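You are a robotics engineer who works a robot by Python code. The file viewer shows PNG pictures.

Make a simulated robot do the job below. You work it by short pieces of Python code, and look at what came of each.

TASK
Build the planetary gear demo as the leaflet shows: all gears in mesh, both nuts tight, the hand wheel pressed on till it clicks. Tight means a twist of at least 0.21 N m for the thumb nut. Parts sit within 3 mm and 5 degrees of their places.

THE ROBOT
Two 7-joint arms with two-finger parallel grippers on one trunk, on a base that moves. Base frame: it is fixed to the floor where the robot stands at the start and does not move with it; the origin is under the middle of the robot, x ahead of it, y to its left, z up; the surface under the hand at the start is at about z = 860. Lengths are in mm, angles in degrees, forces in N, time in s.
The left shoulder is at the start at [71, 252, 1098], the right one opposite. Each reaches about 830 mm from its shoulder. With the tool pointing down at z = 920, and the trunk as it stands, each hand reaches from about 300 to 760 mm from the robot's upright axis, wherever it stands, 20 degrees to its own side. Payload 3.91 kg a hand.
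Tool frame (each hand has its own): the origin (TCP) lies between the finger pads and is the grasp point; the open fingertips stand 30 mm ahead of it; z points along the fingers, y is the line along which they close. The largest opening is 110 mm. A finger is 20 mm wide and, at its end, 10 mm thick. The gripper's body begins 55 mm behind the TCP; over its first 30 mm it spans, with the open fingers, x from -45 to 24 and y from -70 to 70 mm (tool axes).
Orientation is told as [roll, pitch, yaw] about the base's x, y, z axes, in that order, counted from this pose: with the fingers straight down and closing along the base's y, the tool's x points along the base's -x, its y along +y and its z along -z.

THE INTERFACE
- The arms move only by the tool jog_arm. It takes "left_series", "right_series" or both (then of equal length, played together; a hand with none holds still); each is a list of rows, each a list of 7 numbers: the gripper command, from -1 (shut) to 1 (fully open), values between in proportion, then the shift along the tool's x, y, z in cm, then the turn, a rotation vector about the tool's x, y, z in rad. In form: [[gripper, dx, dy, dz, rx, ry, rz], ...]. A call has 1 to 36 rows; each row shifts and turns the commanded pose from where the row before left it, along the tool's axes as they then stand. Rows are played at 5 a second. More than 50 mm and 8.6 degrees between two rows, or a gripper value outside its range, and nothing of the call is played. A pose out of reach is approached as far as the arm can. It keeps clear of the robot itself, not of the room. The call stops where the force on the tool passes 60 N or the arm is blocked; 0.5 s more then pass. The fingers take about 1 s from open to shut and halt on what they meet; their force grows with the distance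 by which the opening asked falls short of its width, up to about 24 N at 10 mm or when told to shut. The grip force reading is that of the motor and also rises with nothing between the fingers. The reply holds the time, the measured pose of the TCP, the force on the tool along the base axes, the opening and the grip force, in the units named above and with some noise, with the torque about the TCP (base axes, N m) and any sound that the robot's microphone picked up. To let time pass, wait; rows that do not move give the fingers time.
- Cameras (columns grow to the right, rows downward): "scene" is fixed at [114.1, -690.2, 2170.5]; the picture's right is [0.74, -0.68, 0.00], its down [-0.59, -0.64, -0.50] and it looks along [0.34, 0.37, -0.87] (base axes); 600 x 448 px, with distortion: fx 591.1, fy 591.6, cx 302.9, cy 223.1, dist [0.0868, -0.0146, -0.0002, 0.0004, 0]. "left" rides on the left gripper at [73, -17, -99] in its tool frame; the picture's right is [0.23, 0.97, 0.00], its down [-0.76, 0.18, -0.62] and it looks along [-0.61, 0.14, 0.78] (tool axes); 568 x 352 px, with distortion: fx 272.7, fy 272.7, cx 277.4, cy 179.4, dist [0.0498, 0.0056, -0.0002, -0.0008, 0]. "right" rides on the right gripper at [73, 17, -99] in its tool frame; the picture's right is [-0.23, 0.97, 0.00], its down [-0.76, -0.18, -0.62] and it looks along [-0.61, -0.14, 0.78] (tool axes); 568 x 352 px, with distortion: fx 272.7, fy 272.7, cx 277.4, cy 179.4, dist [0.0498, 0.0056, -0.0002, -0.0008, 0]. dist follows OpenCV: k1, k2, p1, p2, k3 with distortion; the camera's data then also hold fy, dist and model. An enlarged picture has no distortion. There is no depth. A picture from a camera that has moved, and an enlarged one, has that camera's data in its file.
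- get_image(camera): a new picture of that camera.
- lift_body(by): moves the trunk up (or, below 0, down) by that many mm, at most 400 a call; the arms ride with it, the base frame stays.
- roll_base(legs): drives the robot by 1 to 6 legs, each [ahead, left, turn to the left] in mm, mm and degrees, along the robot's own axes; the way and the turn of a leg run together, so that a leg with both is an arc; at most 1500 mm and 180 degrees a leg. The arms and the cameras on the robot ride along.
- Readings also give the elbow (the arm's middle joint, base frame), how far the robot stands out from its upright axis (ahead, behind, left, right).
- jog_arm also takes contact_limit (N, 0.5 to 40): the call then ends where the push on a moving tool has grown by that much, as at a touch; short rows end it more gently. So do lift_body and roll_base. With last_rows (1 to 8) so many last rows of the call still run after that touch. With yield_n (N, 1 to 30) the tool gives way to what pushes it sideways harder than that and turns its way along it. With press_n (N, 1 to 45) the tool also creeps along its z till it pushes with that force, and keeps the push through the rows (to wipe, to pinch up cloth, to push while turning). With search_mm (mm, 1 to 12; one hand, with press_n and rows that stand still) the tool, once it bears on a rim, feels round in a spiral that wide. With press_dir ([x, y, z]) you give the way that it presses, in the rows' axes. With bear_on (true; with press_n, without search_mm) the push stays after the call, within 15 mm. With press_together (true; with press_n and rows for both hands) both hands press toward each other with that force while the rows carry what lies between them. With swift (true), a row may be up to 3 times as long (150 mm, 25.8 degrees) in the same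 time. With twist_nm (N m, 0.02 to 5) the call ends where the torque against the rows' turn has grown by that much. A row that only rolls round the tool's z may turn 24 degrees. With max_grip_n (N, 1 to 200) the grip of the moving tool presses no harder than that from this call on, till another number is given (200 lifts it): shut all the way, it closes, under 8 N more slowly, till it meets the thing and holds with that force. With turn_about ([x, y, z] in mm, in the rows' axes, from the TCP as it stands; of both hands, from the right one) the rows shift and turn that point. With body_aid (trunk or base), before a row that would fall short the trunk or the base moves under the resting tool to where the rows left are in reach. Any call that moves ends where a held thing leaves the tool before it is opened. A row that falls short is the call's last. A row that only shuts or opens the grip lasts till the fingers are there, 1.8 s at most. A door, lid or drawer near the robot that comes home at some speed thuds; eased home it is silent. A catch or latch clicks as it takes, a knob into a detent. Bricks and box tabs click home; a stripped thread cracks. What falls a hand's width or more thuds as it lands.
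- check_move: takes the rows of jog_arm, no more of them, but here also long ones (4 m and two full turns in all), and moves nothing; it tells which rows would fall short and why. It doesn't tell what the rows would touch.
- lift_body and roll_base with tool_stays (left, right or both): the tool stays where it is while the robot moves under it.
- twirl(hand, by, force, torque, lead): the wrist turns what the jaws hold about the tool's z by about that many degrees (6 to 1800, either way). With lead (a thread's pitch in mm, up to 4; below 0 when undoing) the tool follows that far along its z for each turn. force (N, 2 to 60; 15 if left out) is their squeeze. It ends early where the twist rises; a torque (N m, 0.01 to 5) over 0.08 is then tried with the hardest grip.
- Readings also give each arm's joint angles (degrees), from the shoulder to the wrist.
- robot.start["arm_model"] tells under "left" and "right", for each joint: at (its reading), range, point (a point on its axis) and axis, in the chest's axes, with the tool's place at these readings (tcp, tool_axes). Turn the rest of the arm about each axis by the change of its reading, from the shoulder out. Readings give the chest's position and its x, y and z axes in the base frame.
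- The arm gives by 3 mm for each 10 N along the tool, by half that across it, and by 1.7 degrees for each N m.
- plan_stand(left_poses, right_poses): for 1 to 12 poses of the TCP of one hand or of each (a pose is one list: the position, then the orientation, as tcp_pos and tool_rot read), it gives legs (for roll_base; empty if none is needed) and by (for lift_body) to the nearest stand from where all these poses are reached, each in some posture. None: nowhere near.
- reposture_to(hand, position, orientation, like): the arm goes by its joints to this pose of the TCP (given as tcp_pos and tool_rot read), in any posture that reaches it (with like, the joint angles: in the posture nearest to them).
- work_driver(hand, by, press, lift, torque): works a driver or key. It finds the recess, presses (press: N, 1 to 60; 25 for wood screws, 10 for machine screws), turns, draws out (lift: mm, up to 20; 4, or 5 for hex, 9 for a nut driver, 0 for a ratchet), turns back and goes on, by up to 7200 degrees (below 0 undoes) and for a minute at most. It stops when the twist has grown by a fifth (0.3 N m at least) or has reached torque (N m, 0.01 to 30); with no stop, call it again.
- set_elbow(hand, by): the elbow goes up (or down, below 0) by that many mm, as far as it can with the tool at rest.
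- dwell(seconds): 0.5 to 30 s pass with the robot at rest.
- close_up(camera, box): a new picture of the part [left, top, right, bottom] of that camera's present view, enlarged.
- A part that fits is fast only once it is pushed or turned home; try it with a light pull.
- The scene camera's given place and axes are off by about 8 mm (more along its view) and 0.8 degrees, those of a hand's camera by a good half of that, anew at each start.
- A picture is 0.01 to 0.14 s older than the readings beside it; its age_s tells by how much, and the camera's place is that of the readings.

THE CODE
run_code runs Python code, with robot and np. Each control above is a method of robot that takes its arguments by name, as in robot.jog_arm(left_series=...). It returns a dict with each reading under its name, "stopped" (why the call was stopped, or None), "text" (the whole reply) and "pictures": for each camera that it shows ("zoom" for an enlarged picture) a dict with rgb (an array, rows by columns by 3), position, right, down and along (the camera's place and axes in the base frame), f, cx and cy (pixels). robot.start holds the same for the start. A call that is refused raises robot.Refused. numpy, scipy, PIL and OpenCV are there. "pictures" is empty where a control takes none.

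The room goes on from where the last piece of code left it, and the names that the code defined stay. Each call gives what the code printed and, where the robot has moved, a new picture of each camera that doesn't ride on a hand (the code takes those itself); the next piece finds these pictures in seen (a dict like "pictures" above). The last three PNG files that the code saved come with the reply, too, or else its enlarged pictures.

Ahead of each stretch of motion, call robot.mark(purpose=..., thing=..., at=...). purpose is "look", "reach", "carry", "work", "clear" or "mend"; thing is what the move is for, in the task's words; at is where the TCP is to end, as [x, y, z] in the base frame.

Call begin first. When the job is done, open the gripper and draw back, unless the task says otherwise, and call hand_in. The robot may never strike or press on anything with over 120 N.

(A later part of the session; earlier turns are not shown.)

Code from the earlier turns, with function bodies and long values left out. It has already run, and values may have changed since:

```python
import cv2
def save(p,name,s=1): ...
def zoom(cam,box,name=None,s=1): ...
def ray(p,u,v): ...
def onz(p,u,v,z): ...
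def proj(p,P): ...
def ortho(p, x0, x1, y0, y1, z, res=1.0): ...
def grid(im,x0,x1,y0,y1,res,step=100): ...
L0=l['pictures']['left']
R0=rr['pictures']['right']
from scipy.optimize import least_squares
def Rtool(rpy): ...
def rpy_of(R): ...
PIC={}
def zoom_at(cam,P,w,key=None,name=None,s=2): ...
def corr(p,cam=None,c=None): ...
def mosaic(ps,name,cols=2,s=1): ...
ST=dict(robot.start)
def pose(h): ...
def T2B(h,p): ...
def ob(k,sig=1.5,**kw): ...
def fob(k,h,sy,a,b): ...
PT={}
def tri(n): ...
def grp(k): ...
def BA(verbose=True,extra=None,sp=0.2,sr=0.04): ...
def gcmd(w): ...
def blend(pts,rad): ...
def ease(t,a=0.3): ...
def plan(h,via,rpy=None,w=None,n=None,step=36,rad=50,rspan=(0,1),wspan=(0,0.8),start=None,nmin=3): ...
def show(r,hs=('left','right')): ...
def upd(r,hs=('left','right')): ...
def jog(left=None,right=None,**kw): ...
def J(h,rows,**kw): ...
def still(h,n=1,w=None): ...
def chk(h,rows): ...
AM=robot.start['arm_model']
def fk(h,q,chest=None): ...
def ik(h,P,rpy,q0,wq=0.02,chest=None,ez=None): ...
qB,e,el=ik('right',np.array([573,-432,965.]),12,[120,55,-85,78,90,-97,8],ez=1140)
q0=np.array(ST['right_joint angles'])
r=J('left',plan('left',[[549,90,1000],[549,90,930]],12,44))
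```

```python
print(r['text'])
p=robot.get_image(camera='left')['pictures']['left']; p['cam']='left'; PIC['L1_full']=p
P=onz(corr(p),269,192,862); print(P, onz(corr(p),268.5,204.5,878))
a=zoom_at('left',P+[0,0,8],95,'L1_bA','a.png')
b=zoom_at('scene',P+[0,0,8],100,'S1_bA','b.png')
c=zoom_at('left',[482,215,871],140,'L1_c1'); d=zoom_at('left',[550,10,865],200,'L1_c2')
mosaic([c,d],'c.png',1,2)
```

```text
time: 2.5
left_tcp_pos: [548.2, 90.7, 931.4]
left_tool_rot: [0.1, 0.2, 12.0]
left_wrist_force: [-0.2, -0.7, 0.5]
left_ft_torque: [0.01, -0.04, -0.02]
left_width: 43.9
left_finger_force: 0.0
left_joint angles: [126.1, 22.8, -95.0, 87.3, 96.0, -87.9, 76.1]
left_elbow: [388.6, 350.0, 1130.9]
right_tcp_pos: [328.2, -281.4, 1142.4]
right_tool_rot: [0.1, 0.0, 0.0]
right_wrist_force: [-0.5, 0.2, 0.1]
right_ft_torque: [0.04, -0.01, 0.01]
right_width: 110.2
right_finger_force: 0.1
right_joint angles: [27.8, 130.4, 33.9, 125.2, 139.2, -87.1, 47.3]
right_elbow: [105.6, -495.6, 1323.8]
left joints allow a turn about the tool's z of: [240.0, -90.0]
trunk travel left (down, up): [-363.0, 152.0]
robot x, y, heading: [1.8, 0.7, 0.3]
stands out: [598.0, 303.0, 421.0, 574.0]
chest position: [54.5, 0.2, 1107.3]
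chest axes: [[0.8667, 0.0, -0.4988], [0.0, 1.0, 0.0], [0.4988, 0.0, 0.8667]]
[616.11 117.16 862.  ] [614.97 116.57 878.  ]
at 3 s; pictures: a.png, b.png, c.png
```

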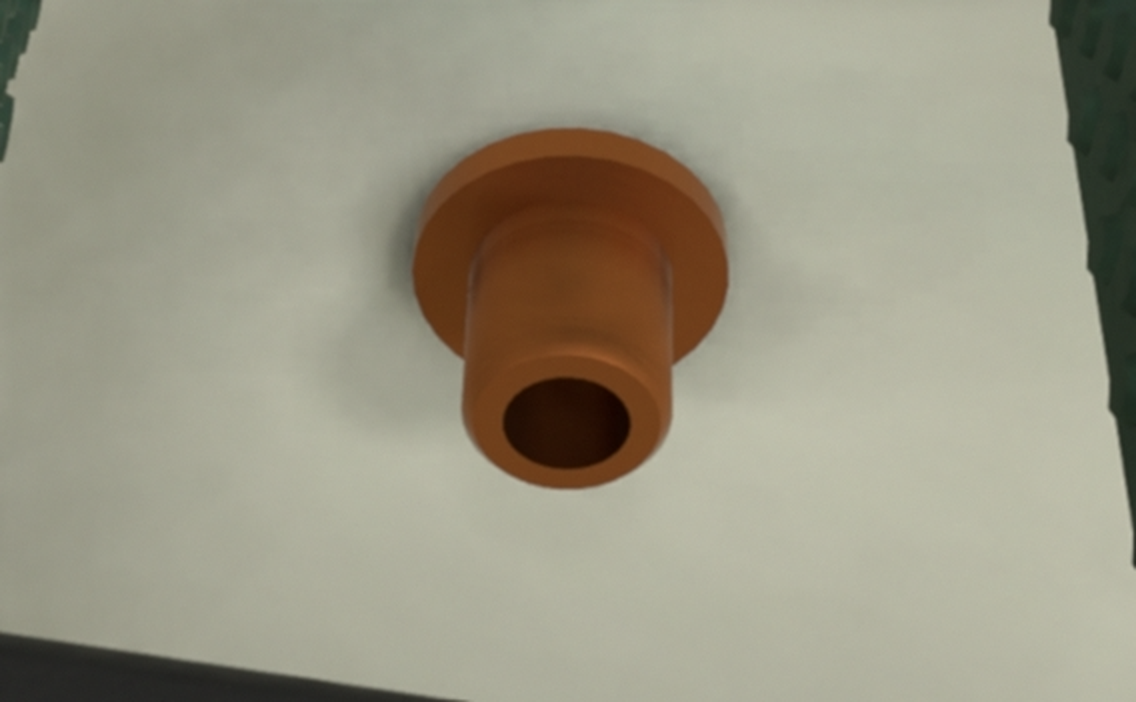

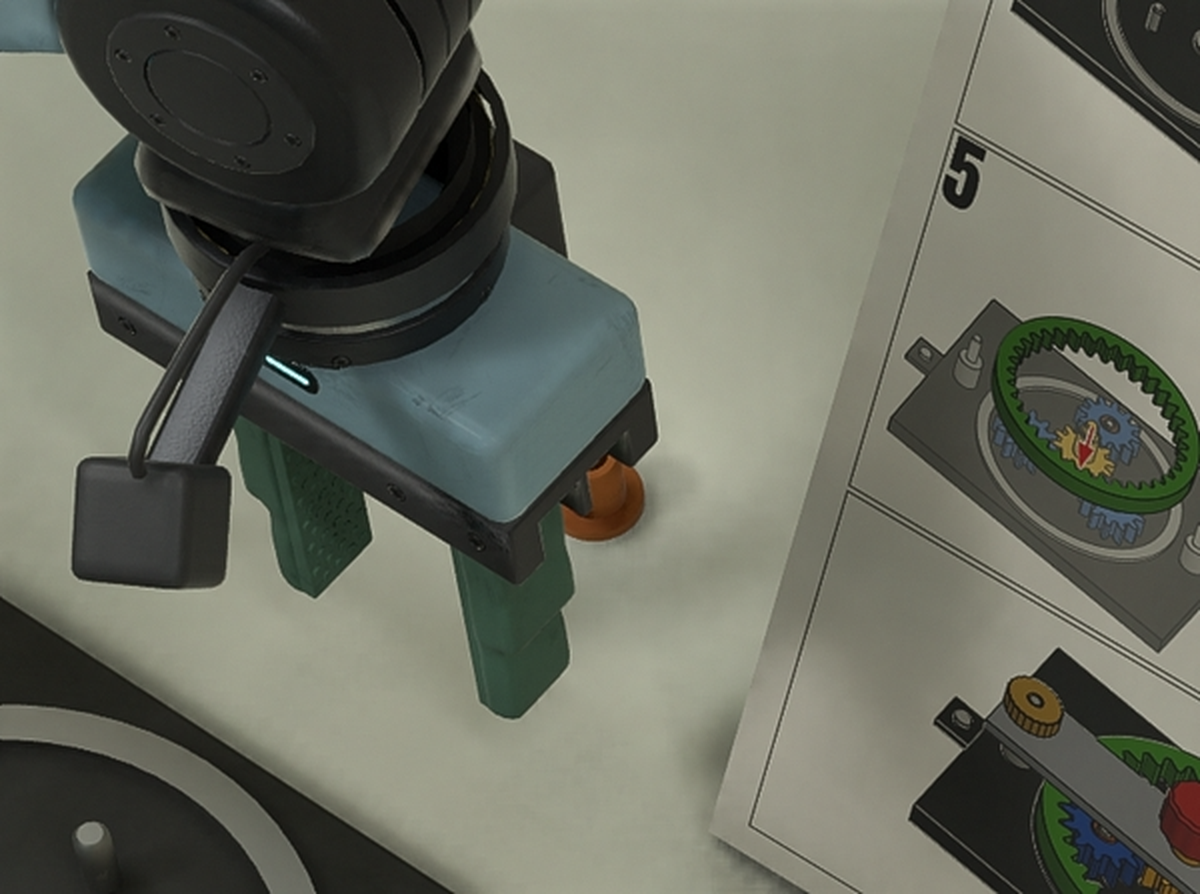

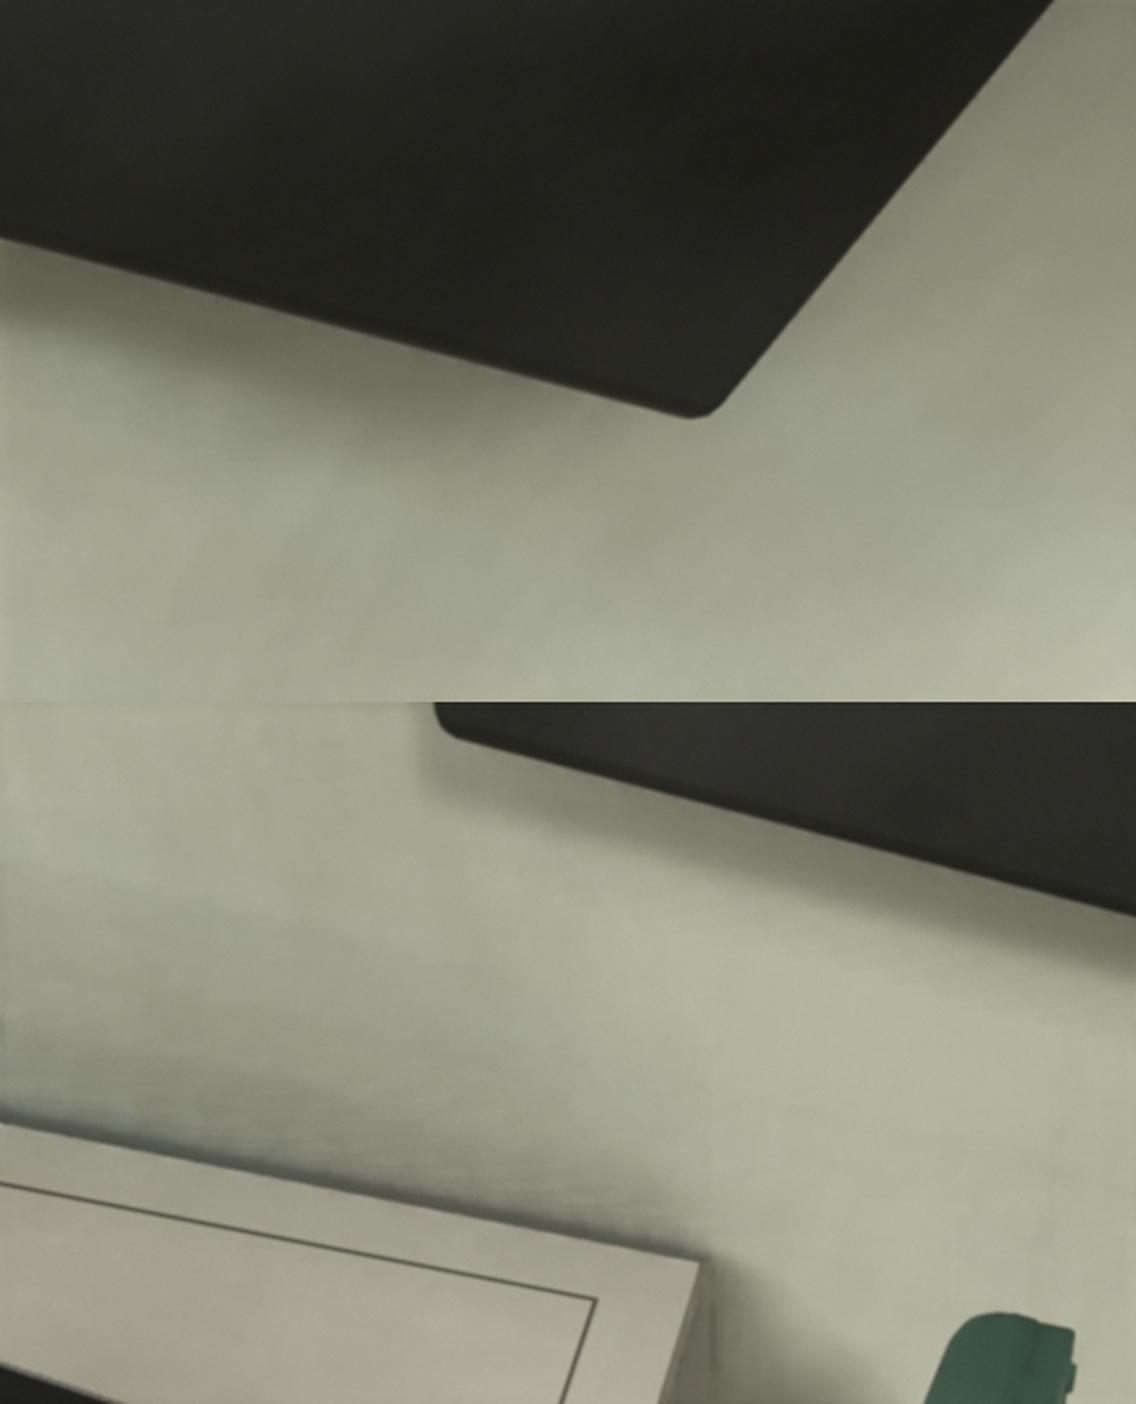

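```python
ob('L1_c2',2,leafL=(701,560),lin=(596,598)); ob('L0_base2',lin=(223,621)); ob('S0_base',lin=(1076,235)); ob('R0_base',lin=(701,678)); ob('S1_bA',lin=(750,825))
ob('L1_c1',5,cFL=(700,419)); ob('L0_base2',2,cFL=(921,491)); ob('L1_c2',5,cFR=(445,32))
BA(False)
def circ(c,r,n=72,a0=0,a1=360,R=np.eye(3)):
    a=np.radians(np.linspace(a0,a1,n,endpoint=False)); return np.array(c,float)+(r*np.stack([np.cos(a),np.sin(a),0*a],1))@R.T
def draw(p,curves,s=2,col=(255,0,255),gain=1):
    im=cv2.resize(p['rgb'],None,fx=s,fy=s,interpolation=cv2.INTER_CUBIC); q=corr(p)
    if gain!=1: im=np.clip(im.astype(float)*gain,0,255).astype(np.uint8)
    for C in curves:
        for u,v in proj(q,C)*s+(s-1)/2:
            if abs(u)<5000 and abs(v)<5000: cv2.circle(im,(int(round(u*8)),int(round(v*8))),8,col,-1,cv2.LINE_AA,3)
    return im
def O(p,u2,v2,z): return onz(corr(p),(u2-.5)/2,(v2-.5)/2,z)
a=PIC['L1_bA']; zt=PT['bA'][2]
top=O(a,567,423,zt); print('top',top,'ID',np.linalg.norm(O(a,504,423,zt)-O(a,630,423,zt)),'OD',np.linalg.norm(O(a,462,410,zt-1)-O(a,673,410,zt-1)))
for dz in (14,15,16): print(dz,(O(a,413,272,zt-dz)+O(a,728,272,zt-dz))/2,np.linalg.norm(O(a,413,272,zt-dz)-O(a,728,272,zt-dz)))
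save(draw(a,[circ(top,4.25),circ(top-[0,0,1],7),circ(top-[0,0,15],11),circ(top-[0,0,18],11)]),'a.png')
```

```text
cost 49.19223644763475 75 F [ 9.61  0.14 29.93]
scene [ 1.74 12.77 20.39 -0.36  0.81  0.02] +- [7.05 7.67 5.55 0.3  0.28 0.15]
left [ 1.86  1.09 -0.07 -0.61  0.39  0.28] +- [0.45 0.54 1.24 0.11 0.14 0.12]
right [ 0.4   0.4   3.45 -0.09  0.13  0.11] +- [0.49 0.6  1.22 0.15 0.16 0.1 ]
bA [549.78  91.79 878.51] +- [1.2  0.6  2.11]
bAf [550.1   92.2  863.15] +- [1.26 0.75 2.21]
bB [ 570.38 -428.66  884.43] +- [2.09 1.79 2.82]
cFL [485.18 223.38 868.08] +- [0.73 1.4  1.79]
cFR [528.67   0.14 870.83] +- [0.9  0.65 1.81]
leafL [571.84  28.11 863.46] +- [1.21 0.52 2.07]
leafR [ 657.07 -378.11  869.31] +- [2.67 1.69 3.35]
lin [575.32  20.7  872.6 ] +- [1.15 0.53 1.9 ]
n1 [ 463.21 -356.37  882.52] +- [1.72 1.35 3.23]
p1 [464.71 102.   891.93] +- [0.96 0.65 2.45]
p2 [396.78 125.19 891.93] +- [0.74 0.73 2.45]
p3 [410.76  54.78 891.93] +- [0.77 0.55 2.45]
pc [424.09  94.07 897.75] +- [0.84 0.68 2.7 ]
pl1 [ 487.98 -448.41  881.32] +- [1.77 1.91 2.9 ]
sR [443.06   1.44 909.3 ] +- [0.85 0.67 1.8 ]
scrR [449.63 -29.54 865.74] +- [0.86 0.75 1.79]
shR [442.88   1.94 890.24] +- [0.87 0.71 1.88]
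sunT [ 574.49 -338.51  907.02] +- [2.09 1.26 2.76]
wash [423.78  93.99 877.6 ] +- [0.84 0.7  2.72]
top [614.8  116.7  878.51] ID 8.116535498485812 OD 13.634512332961261
14 [614.27 116.52 864.51] 21.310811727158583
15 [615.09 116.87 863.51] 21.44025947347582
16 [615.9  117.22 862.51] 21.56970721979312
at 3 s; pictures: a.png
```

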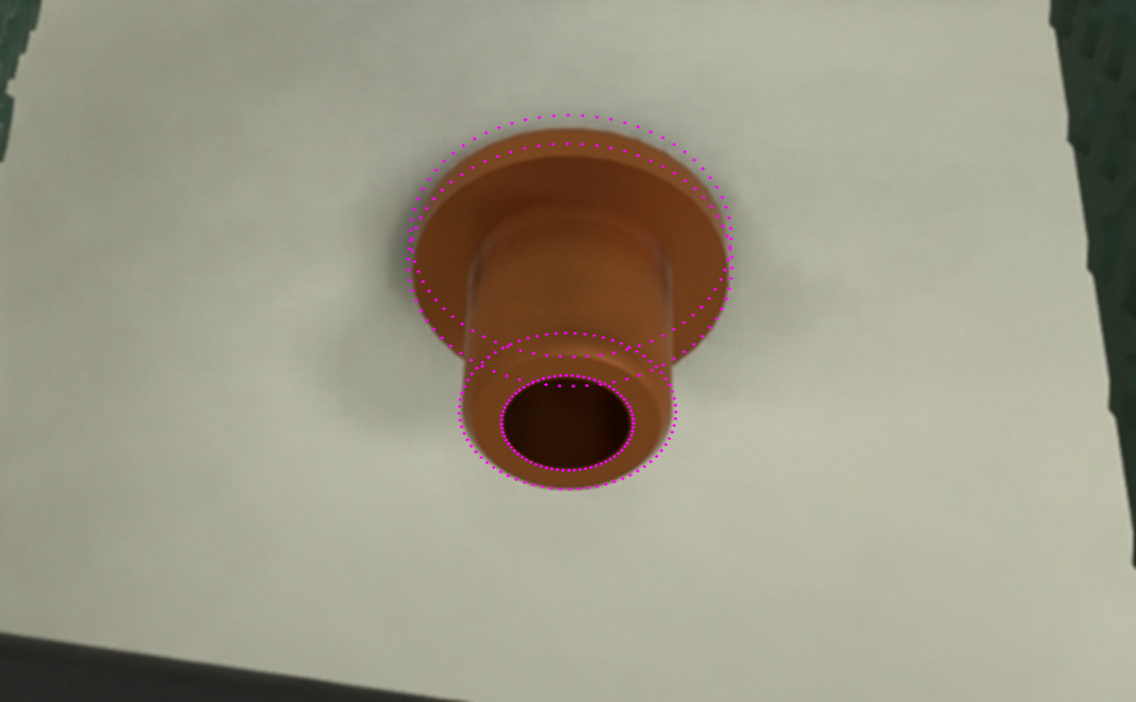

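```python
robot.mark(purpose="reach",thing="first bush",at=[617,118,896])
r=J('left',plan('left',[[617,118,928],[617,118,916]],12,36))
a=zoom_at('left',[617,118,870],95,'L2_bA','a.png')
b=zoom_at('left',PT['lin'],120,'L2_lin','b.png')
```

```text
left [619.2, 115.5, 915.0] [-0.3, 0.0, 12.0] F [-0.4, -0.5, 0.3] T [-0.01, 0.01, 0.01] w 36.2 g 0.1 q [123.8, 18.6, -95.8, 68.3, 95.3, -86.8, 61.3]
  t 4.0 stopped: None {"left joints allow a turn about the tool's z of": [230.0, -110.0]}
at 4 s; pictures: scene, a.png, b.png
```

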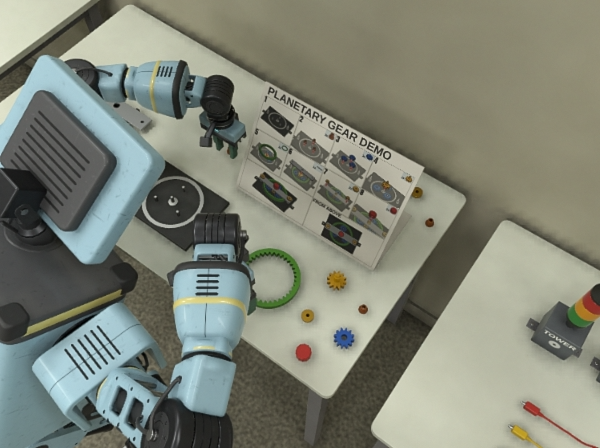

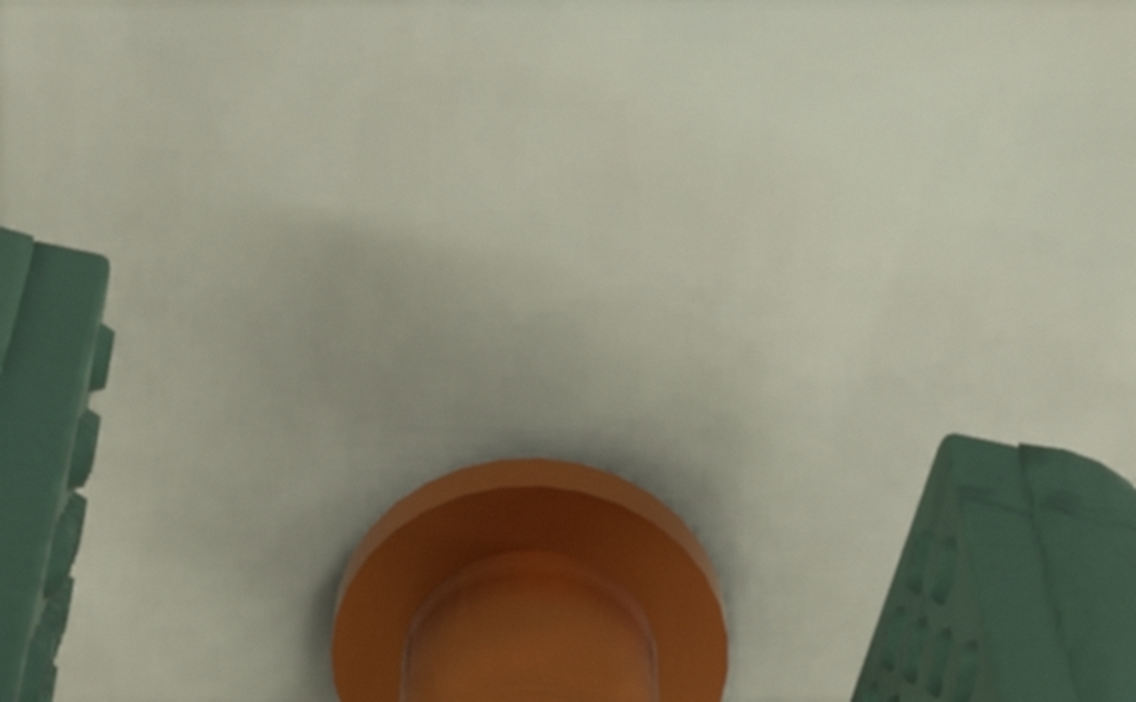

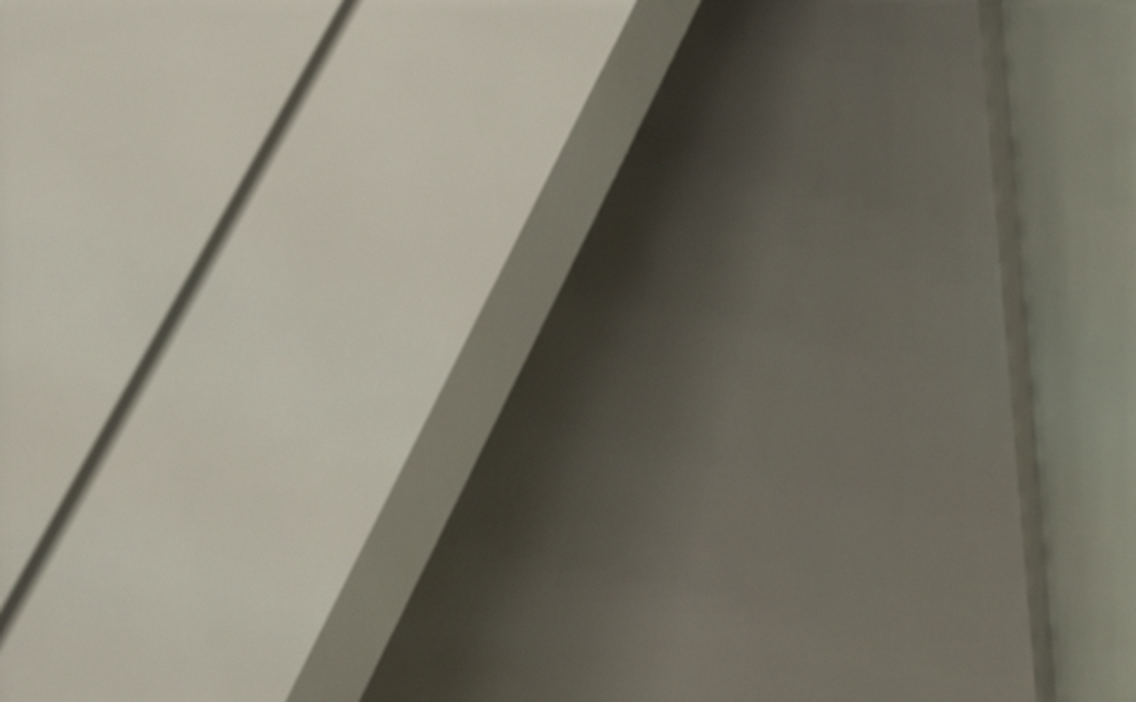

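```python
def camM(p):
    M=np.stack([p['right'],p['down'],p['along']],1); U,_,Vt=np.linalg.svd(M); return U@Vt
MNT={}
for h,p in (('left',L0),('right',R0)):
    P=np.array(robot.start[h+'_tcp_pos']); R=Rtool(robot.start[h+'_tool_rot'])
    MNT[h]=(R.T@(p['position']-P),R.T@camM(p)); print(MNT[h][0],MNT[h][1].T.round(4).tolist())
def picpose(p):
    t,M=MNT[p['cam']]; R=camM(p)@M.T; return p['position']-R@t,R
def img(h,key=None,name=None,s=2):
    p=robot.get_image(camera=h)['pictures'][h]; p['cam']=h
    if key: PIC[key]=p
    if name: save(p,name,s)
    return p
p=img('left','L2_full','b.png')
for q in (PIC['L1_bA'],PIC['L2_bA'],p):
    P,R=picpose(q); print(P,rpy_of(R),q['age_s'])
print(O(PIC['L2_bA'],530,660,863.5))
a=zoom_at('left',O(PIC['L2_bA'],530,660,863.5)+[0,0,8],95,'L2_bA2','a.png')
```

```text
[ 74.63 -17.77 -98.5 ] [[0.2265, 0.974, 0.0019], [-0.7623, 0.1785, -0.6221], [-0.6063, 0.1395, 0.7829]]
[ 74.1   16.77 -99.57] [[-0.2255, 0.9742, 0.0025], [-0.762, -0.1748, -0.6235], [-0.607, -0.1425, 0.7818]]
[548.65  90.25 929.88] [ 0.28  0.09 12.01] 0.044
[619.75 115.66 914.33] [-0.24 -0.08 11.95] 0.045
[619.75 115.66 914.33] [-0.24 -0.08 11.95] 0.045
[637.37 125.6  863.5 ]
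at 4 s; pictures: b.png, a.png
```

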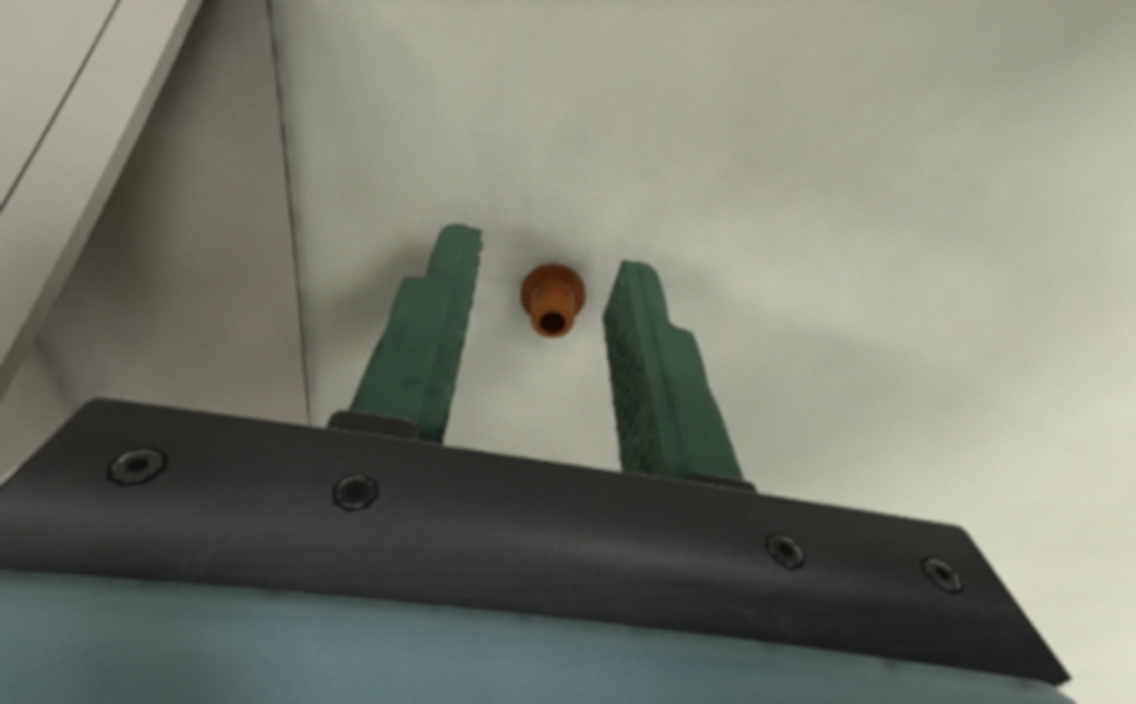

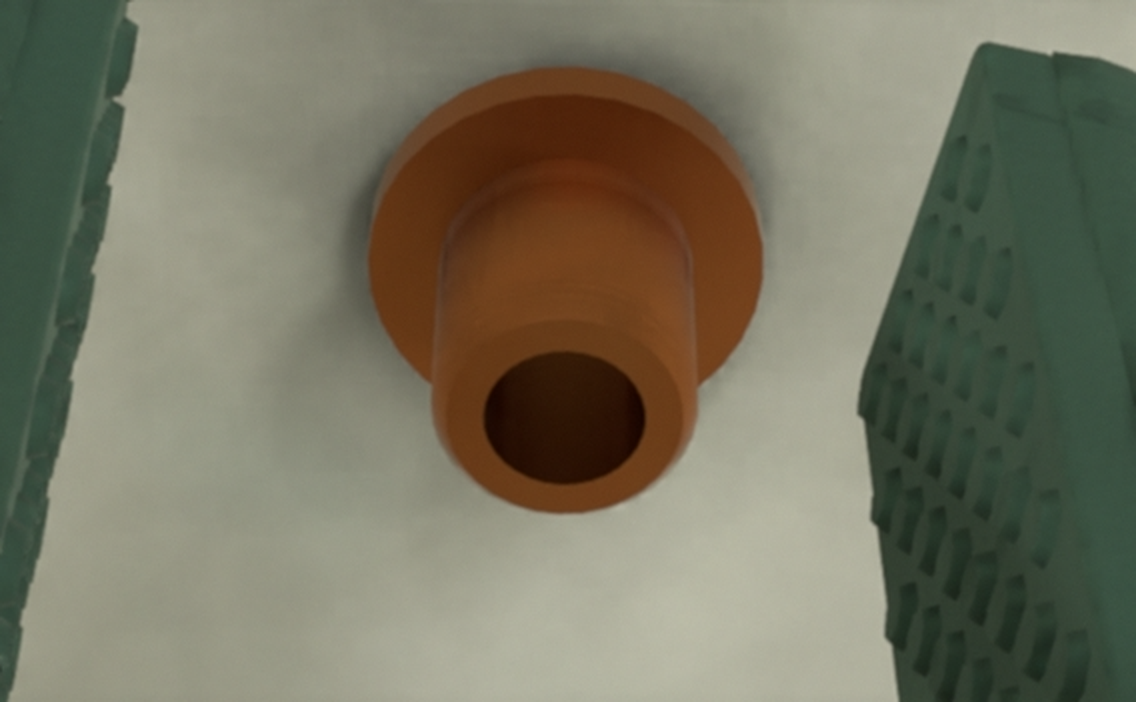

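```python
def hole(p,thr=45):
    g=p['rgb'].astype(float); m=((g[...,0]<75)&(g[...,1]<thr)&(g[...,0]>g[...,1]+8)).astype(np.uint8)
    m=cv2.morphologyEx(m,cv2.MORPH_OPEN,np.ones((5,5)))
    return m
r=upd(robot.dwell(seconds=0.5))
a=zoom_at('left',[637,126,871],95,'L3_bA','a.png')
P,R=picpose(a); print(P,rpy_of(R)); print(a['cx'],a['cy'],PIC['L2_bA2']['cx'],PIC['L2_bA2']['cy'])
p=img('right'); P,R=picpose(p); print(P,rpy_of(R)); print(ST['robot x, y, heading'],ST['chest position'])
```

```text
left [619.2, 115.6, 915.3] [-0.3, -0.1, 12.0] F [0.6, -0.3, 0.0] T [0.01, 0.0, -0.02] w 36.2 g 0.1 q [123.9, 18.7, -95.9, 68.5, 95.2, -86.8, 61.5]
right [328.2, -281.4, 1142.3] [0.1, 0.0, 0.0] F [-0.2, -1.4, 0.6] T [0.03, -0.03, 0.05] w 110.2 g 0.0 q [27.7, 130.4, 33.9, 125.3, 139.1, -87.0, 47.3]
  t 4.5 stopped: None {'left_mean force': [-0.15, 0.07, 0.04], 'right_mean force': [0.07, -0.16, -0.13]}
[619.79 115.74 914.55] [-0.24 -0.17 11.99]
283.2 323.3 289.2 317.6
[ 328.21 -281.39 1142.3 ] [ 0.1 -0.   0. ]
[1.8, 0.7, 0.3] [53.5, -0.5, 1107.7]
at 4 s; pictures: scene, a.png
```

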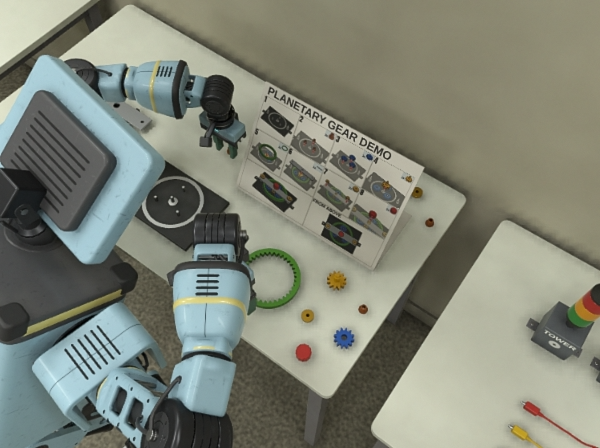

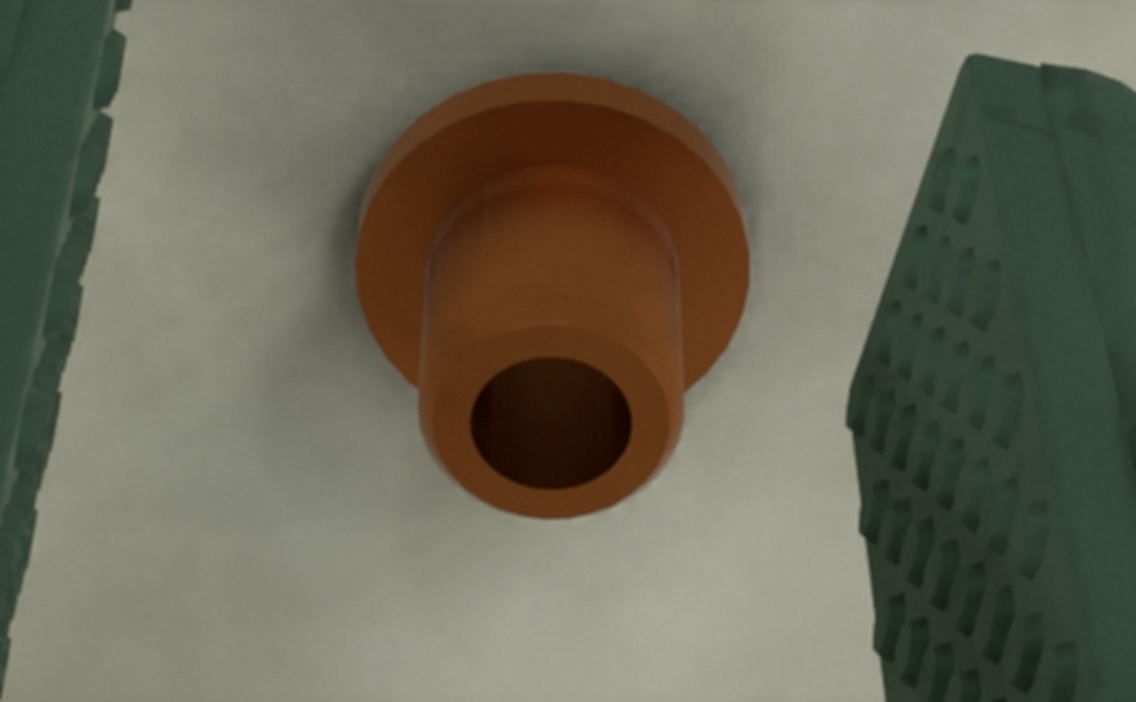

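```python
from scipy.ndimage import map_coordinates, gaussian_filter
def edges(p,C,k=6,sig=1.0,minmag=1.5,mask=None):
    q=corr(p); uv=proj(q,C); t=np.gradient(uv,axis=0); t/=np.linalg.norm(t,axis=1)[:,None]; nrm=np.stack([t[:,1],-t[:,0]],1)
    if p.get('_sig')!=sig: p['_g']=gaussian_filter(p['rgb'].astype(np.float32),(sig,sig,0)); p['_sig']=sig
    g=p['_g']; H,W=g.shape[:2]; d=np.arange(-k,k+.01,.25); out=[]
    for a,nn,tt in zip(uv,nrm,t):
        if not(k+2<a[0]<W-k-3 and k+2<a[1]<H-k-3): continue
        pr=0
        for o in (-1,0,1):
            xy=a+d[:,None]*nn+o*tt
            pr=pr+np.stack([map_coordinates(g[...,c],[xy[:,1],xy[:,0]],order=1) for c in range(3)],1)/3
        m=gaussian_filter(np.linalg.norm(np.gradient(pr,axis=0),axis=1)*4,2,mode='nearest'); i=np.argmax(m)
        if 1<i<len(d)-2 and m[i]>minmag:
            dd=d[i]+.25*0.5*(m[i-1]-m[i+1])/(m[i-1]-2*m[i]+m[i+1]); out.append(a+dd*nn)
    return np.array(out).reshape(-1,2)
def back(p,uv,z):
    q=corr(p); uv=np.atleast_2d(uv)
    if 'dist' in p: return np.array([onz(q,u,v,z) for u,v in uv])
    d=q['along']+((uv[:,0]-q['cx'])/q['f'])[:,None]*q['right']+((uv[:,1]-q['cy'])/q['f'])[:,None]*q['down']
    return q['position']+d*((z-q['position'][2])/d[:,2])[:,None]
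def fitc(p,c,r,a0=0,a1=360,ks=(8,4,2.5),fixr=False,n=90):
    c=np.array(c,float)
    for k in ks:
        e=edges(p,circ(c,r,n,a0,a1),k); X=back(p,e,c[2])[:,:2]
        sc_=np.linalg.norm(c-p['position'])/p['f']
        s=least_squares(lambda x:np.linalg.norm(X-x[:2],axis=1)-(r if fixr else x[2]),[c[0],c[1],r],loss='cauchy',f_scale=sc_*k/6)
        c[:2]=s.x[:2]; r=r if fixr else s.x[2]
    return c,r,np.median(abs(s.fun)),len(X)
for zt in (878.5,876):
    print('z',zt)
    for k,(u,v),(u2,v2) in (('L0_bA',(573,378),(570,325)),('L1_bA',(567,423),(570,272)),('L3_bA',(551,423),(552,268))):
        p=PIC[k]; print(k,fitc(p,O(p,u,v,zt),4.1),fitc(p,O(p,u2,v2,zt-15),10.8,70,320,ks=(4,3,2)))
```

```text
z 878.5
L0_bA (array([549.54,  91.73, 878.5 ]), np.float64(4.110439435354587), np.float64(0.0053327228672199745), 90) (array([549.79,  91.85, 863.5 ]), np.float64(10.849410557208996), np.float64(0.027815490736571746), 54)
L1_bA (array([614.86, 116.67, 878.5 ]), np.float64(4.095775732932669), np.float64(0.006286872325830917), 90) (array([615.53, 117.04, 863.5 ]), np.float64(10.764160415582458), np.float64(0.01315747806065204), 90)
L3_bA (array([636.81, 125.24, 878.5 ]), np.float64(4.095703873059348), np.float64(0.007234943088621382), 90) (array([637.34, 125.54, 863.5 ]), np.float64(10.726681676353492), np.float64(0.01231284217919093), 90)
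z 876
L0_bA (array([550.85,  92.17, 876.  ]), np.float64(4.138218490087359), np.float64(0.005375012089959164), 90) (array([551.06,  92.27, 861.  ]), np.float64(10.917869924477497), np.float64(0.03188705915385093), 55)
L1_bA (array([617.11, 117.63, 876.  ]), np.float64(4.163749840032642), np.float64(0.006391204067217604), 90) (array([617.58, 117.92, 861.  ]), np.float64(10.926626163520535), np.float64(0.01335614405563934), 90)
L3_bA (array([638.42, 125.98, 876.  ]), np.float64(4.171482512796491), np.float64(0.007368744627008539), 90) (array([638.8 , 126.22, 861.  ]), np.float64(10.9053158806691), np.float64(0.012518388740597963), 90)
at 4 s; pictures: none, as the robot has not moved
```

```python
def pose(h): return picpose(img(h))
def pp(h):
    P,R=pose(h); print(h,'campose',P,rpy_of(R)); return P,R
robot.mark(purpose="reach",thing="first bush",at=[638.7,126.1,894])
r=J('left',plan('left',[[638.7,126.1,912],[638.7,126.1,894]],12,n=5))
P,R=pp('left')
a=zoom_at('left',[638.7,126.1,869],95,'L4_bA','a.png')
c=fitc(a,[638.5,126,876],4.17,ks=(20,8,3)); print(c)
if np.linalg.norm(c[0][:2]-P[:2])<3 and c[2]<0.05:
    r=J('left',still('left',1,0)); pp('left')
    b=zoom_at('left',[638.7,126.1,869],95,'L5_bA','b.png')
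```

```text
left [637.1, 125.5, 895.8] [0.1, 0.3, 12.0] F [-0.5, 0.1, 0.6] T [0.02, 0.0, -0.04] w 36.2 g 0.0 q [121.5, 16.9, -96.0, 61.6, 94.2, -86.2, 56.5]
  t 5.9 stopped: None {"left joints allow a turn about the tool's z of": [220.0, -110.0]}
left campose [637.7  127.81 894.08] [ 0.23  0.3  12.03]
(array([638.42, 126.92, 876.  ]), np.float64(5.144703285823225), np.float64(0.05226882974000713), 45)
at 6 s; pictures: scene, a.png
```

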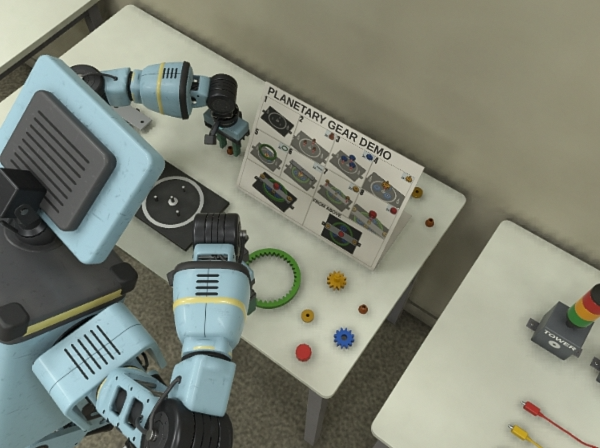

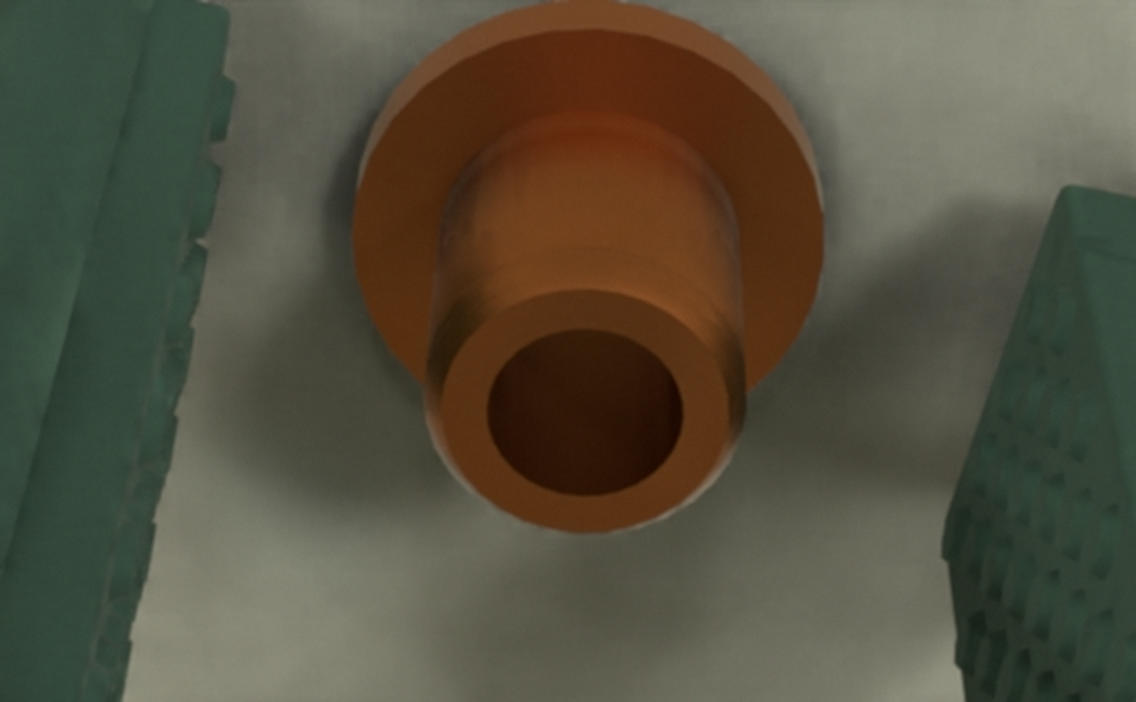

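```python
p=PIC['L4_bA']; print(fitc(p,O(p,585,411,876),4.17),fitc(p,O(p,588,232,861.5),10.9,70,320,ks=(6,3,2)))
r=J('left',still('left',1,0)); pp('left')
b=zoom_at('left',[638.7,126.1,865],110,'L5_bA','b.png')
print(ST['chest position'],ST['robot x, y, heading'])
```

```text
(array([637.44, 126.64, 876.  ]), np.float64(4.169079948263816), np.float64(0.006310275809318089), 90) (array([637.55, 126.75, 861.5 ]), np.float64(10.83475856767348), np.float64(0.012855253119722576), 88)
left [637.1, 125.6, 895.7] [0.2, 0.3, 12.0] F [0.2, 0.4, -0.3] T [0.02, -0.01, 0.01] w 12.5 g 24.8 q [121.5, 16.9, -96.0, 61.6, 94.2, -86.2, 56.5]
  t 6.6 stopped: None {'left_mean force': [-0.16, -0.22, -0.06], 'right_mean force': [0.28, 0.12, -0.28], "left joints allow a turn about the tool's z of": [220.0, -110.0]}
left campose [637.6  127.94 893.99] [ 0.24  0.29 12.04]
[53.5, -0.5, 1107.7] [1.8, 0.7, 0.3]
at 7 s; pictures: scene, b.png
```

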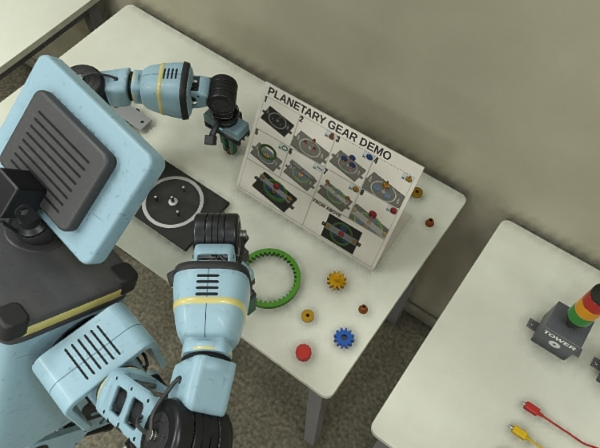

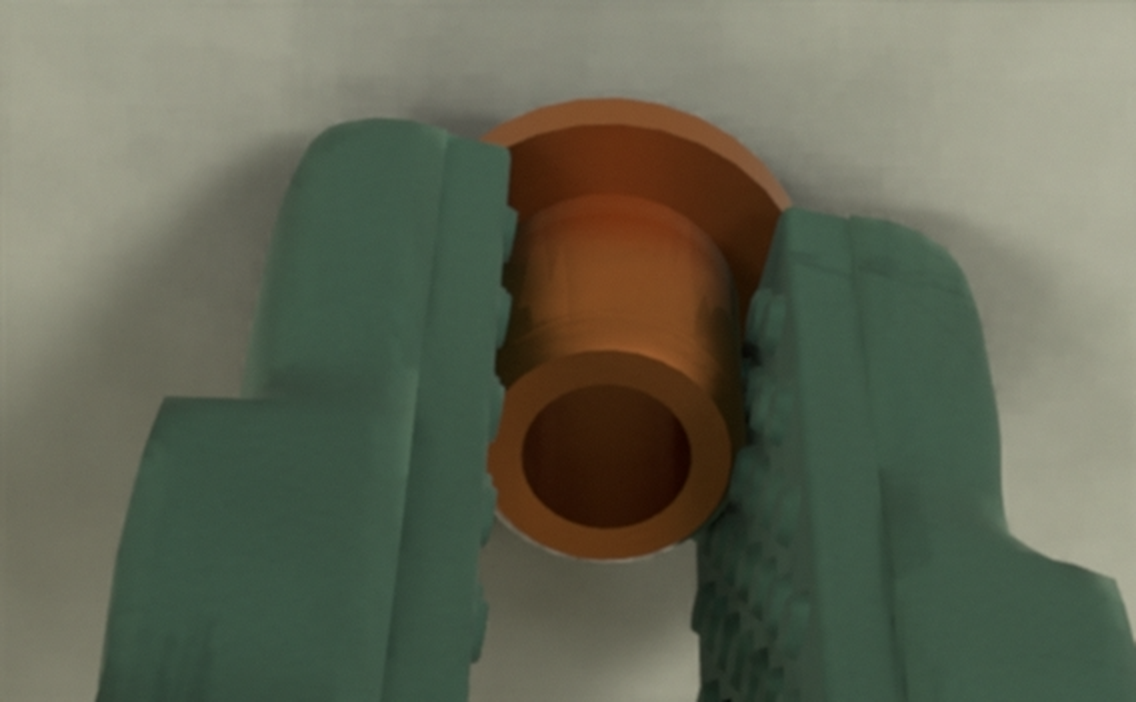

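```python
robot.mark(purpose="carry",thing="first bush",at=[465,102,906])
r=J('left',plan('left',[[637.6,128,955],[465,102,962],[465,102,950]],12,rad=40)); P,R=pp('left')
img('left','L6_full','a.png')
b=zoom_at('left',P+[0,0,-45],120,'L6_bA','b.png')
c=zoom_at('left',[424,94,885],120,'L6_pc','c.png')
```

```text
left [462.8, 103.0, 950.2] [-0.1, -0.3, 11.9] F [0.0, -0.3, 0.7] T [0.0, 0.02, 0.04] w 12.5 g 24.5 q [128.7, 30.8, -93.3, 109.1, 97.4, -88.7, 90.0]
  t 9.0 stopped: None {"left joints allow a turn about the tool's z of": [260.0, -80.0]}
left campose [462.52 104.17 951.46] [ 0.2  -0.38 12.09]
at 9 s; pictures: scene, a.png, b.png, c.png
```

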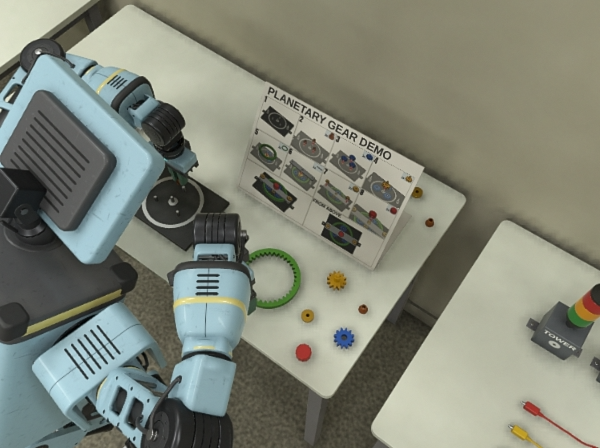

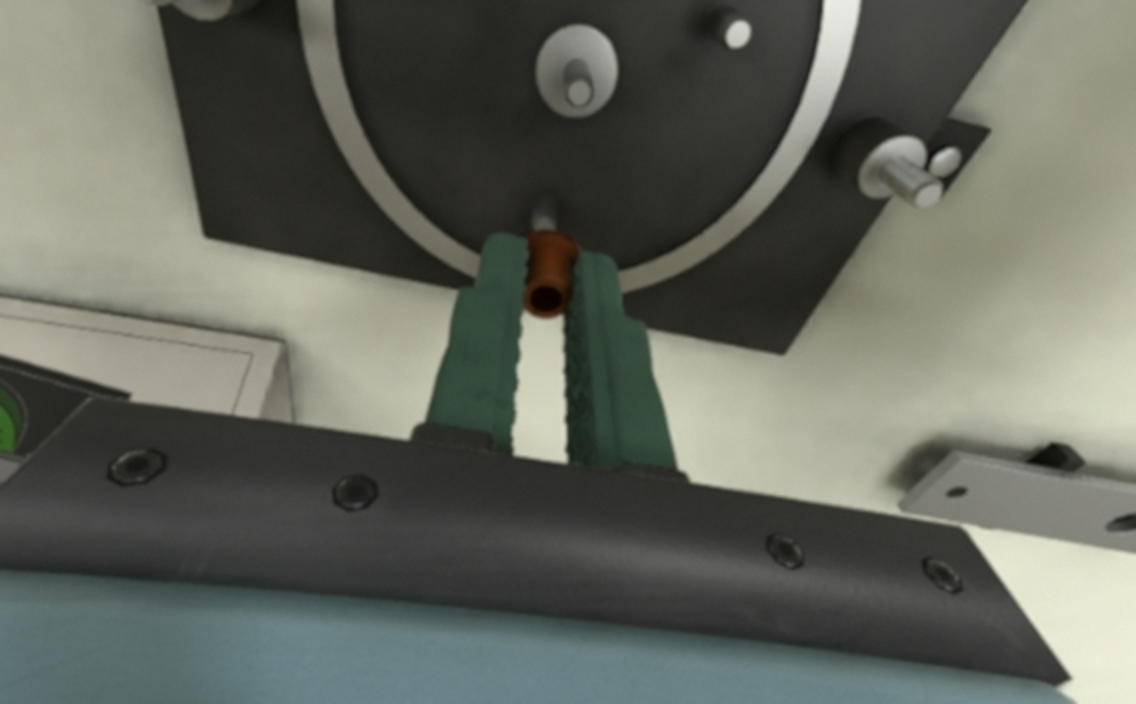

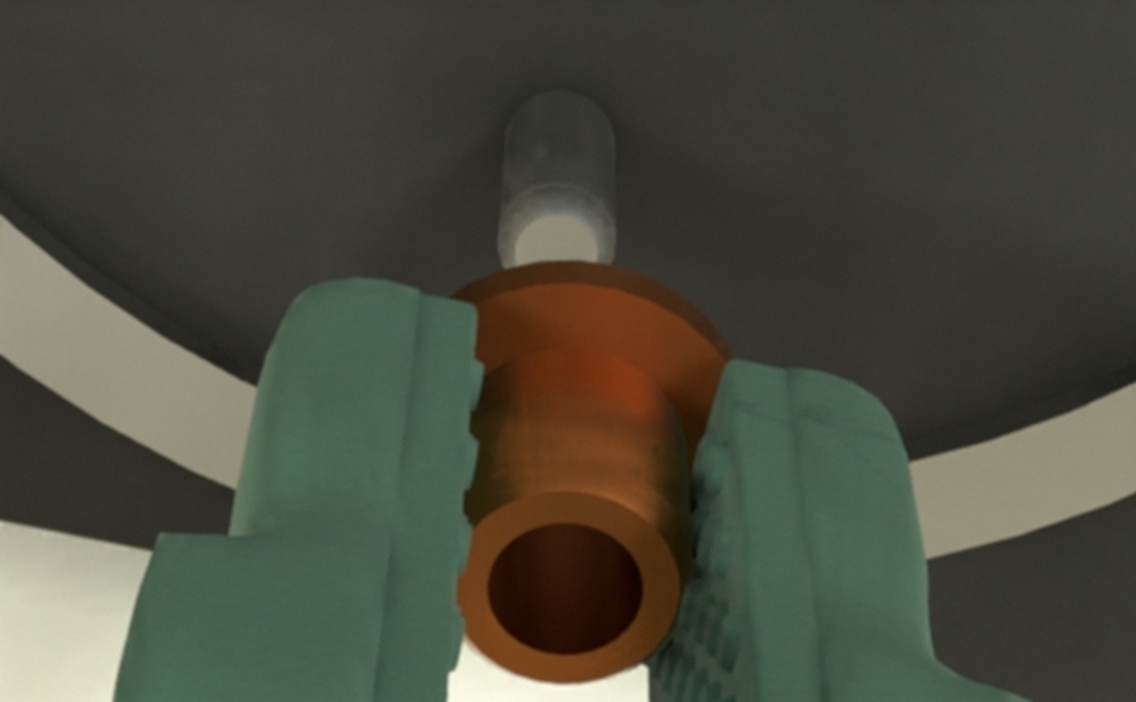

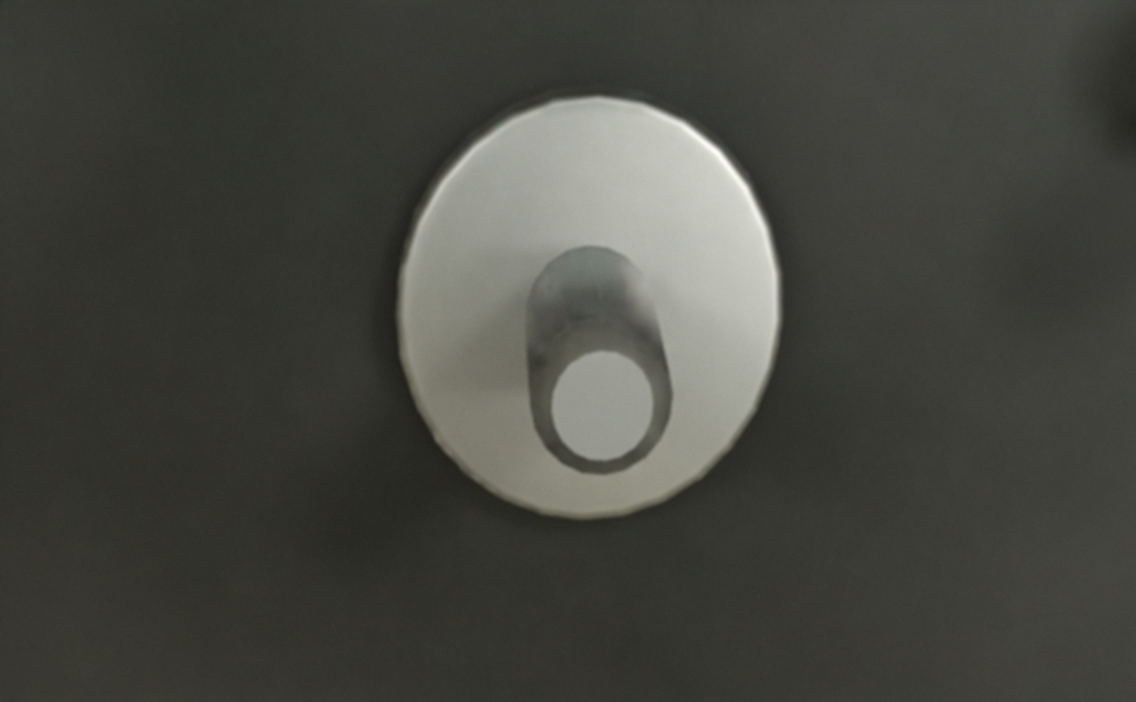

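```python
F=PIC['L6_full']
a=zoom_at('left',O(F,737,33,889),95,'L6_p2'); b=zoom_at('left',O(F,915,180,889),110,'L6_sL'); c=zoom_at('left',PT['lin'],95,'L6_lin'); d=zoom_at('left',O(F,1040,505,885),140,'L6_bar')
mosaic([a,b],'a.png',1,2); mosaic([c,d],'b.png',1,2)
zoom_at('left',[440,97,873],330,'L6_ring','c.png');
```

```text
at 9 s; pictures: a.png, b.png, c.png
```

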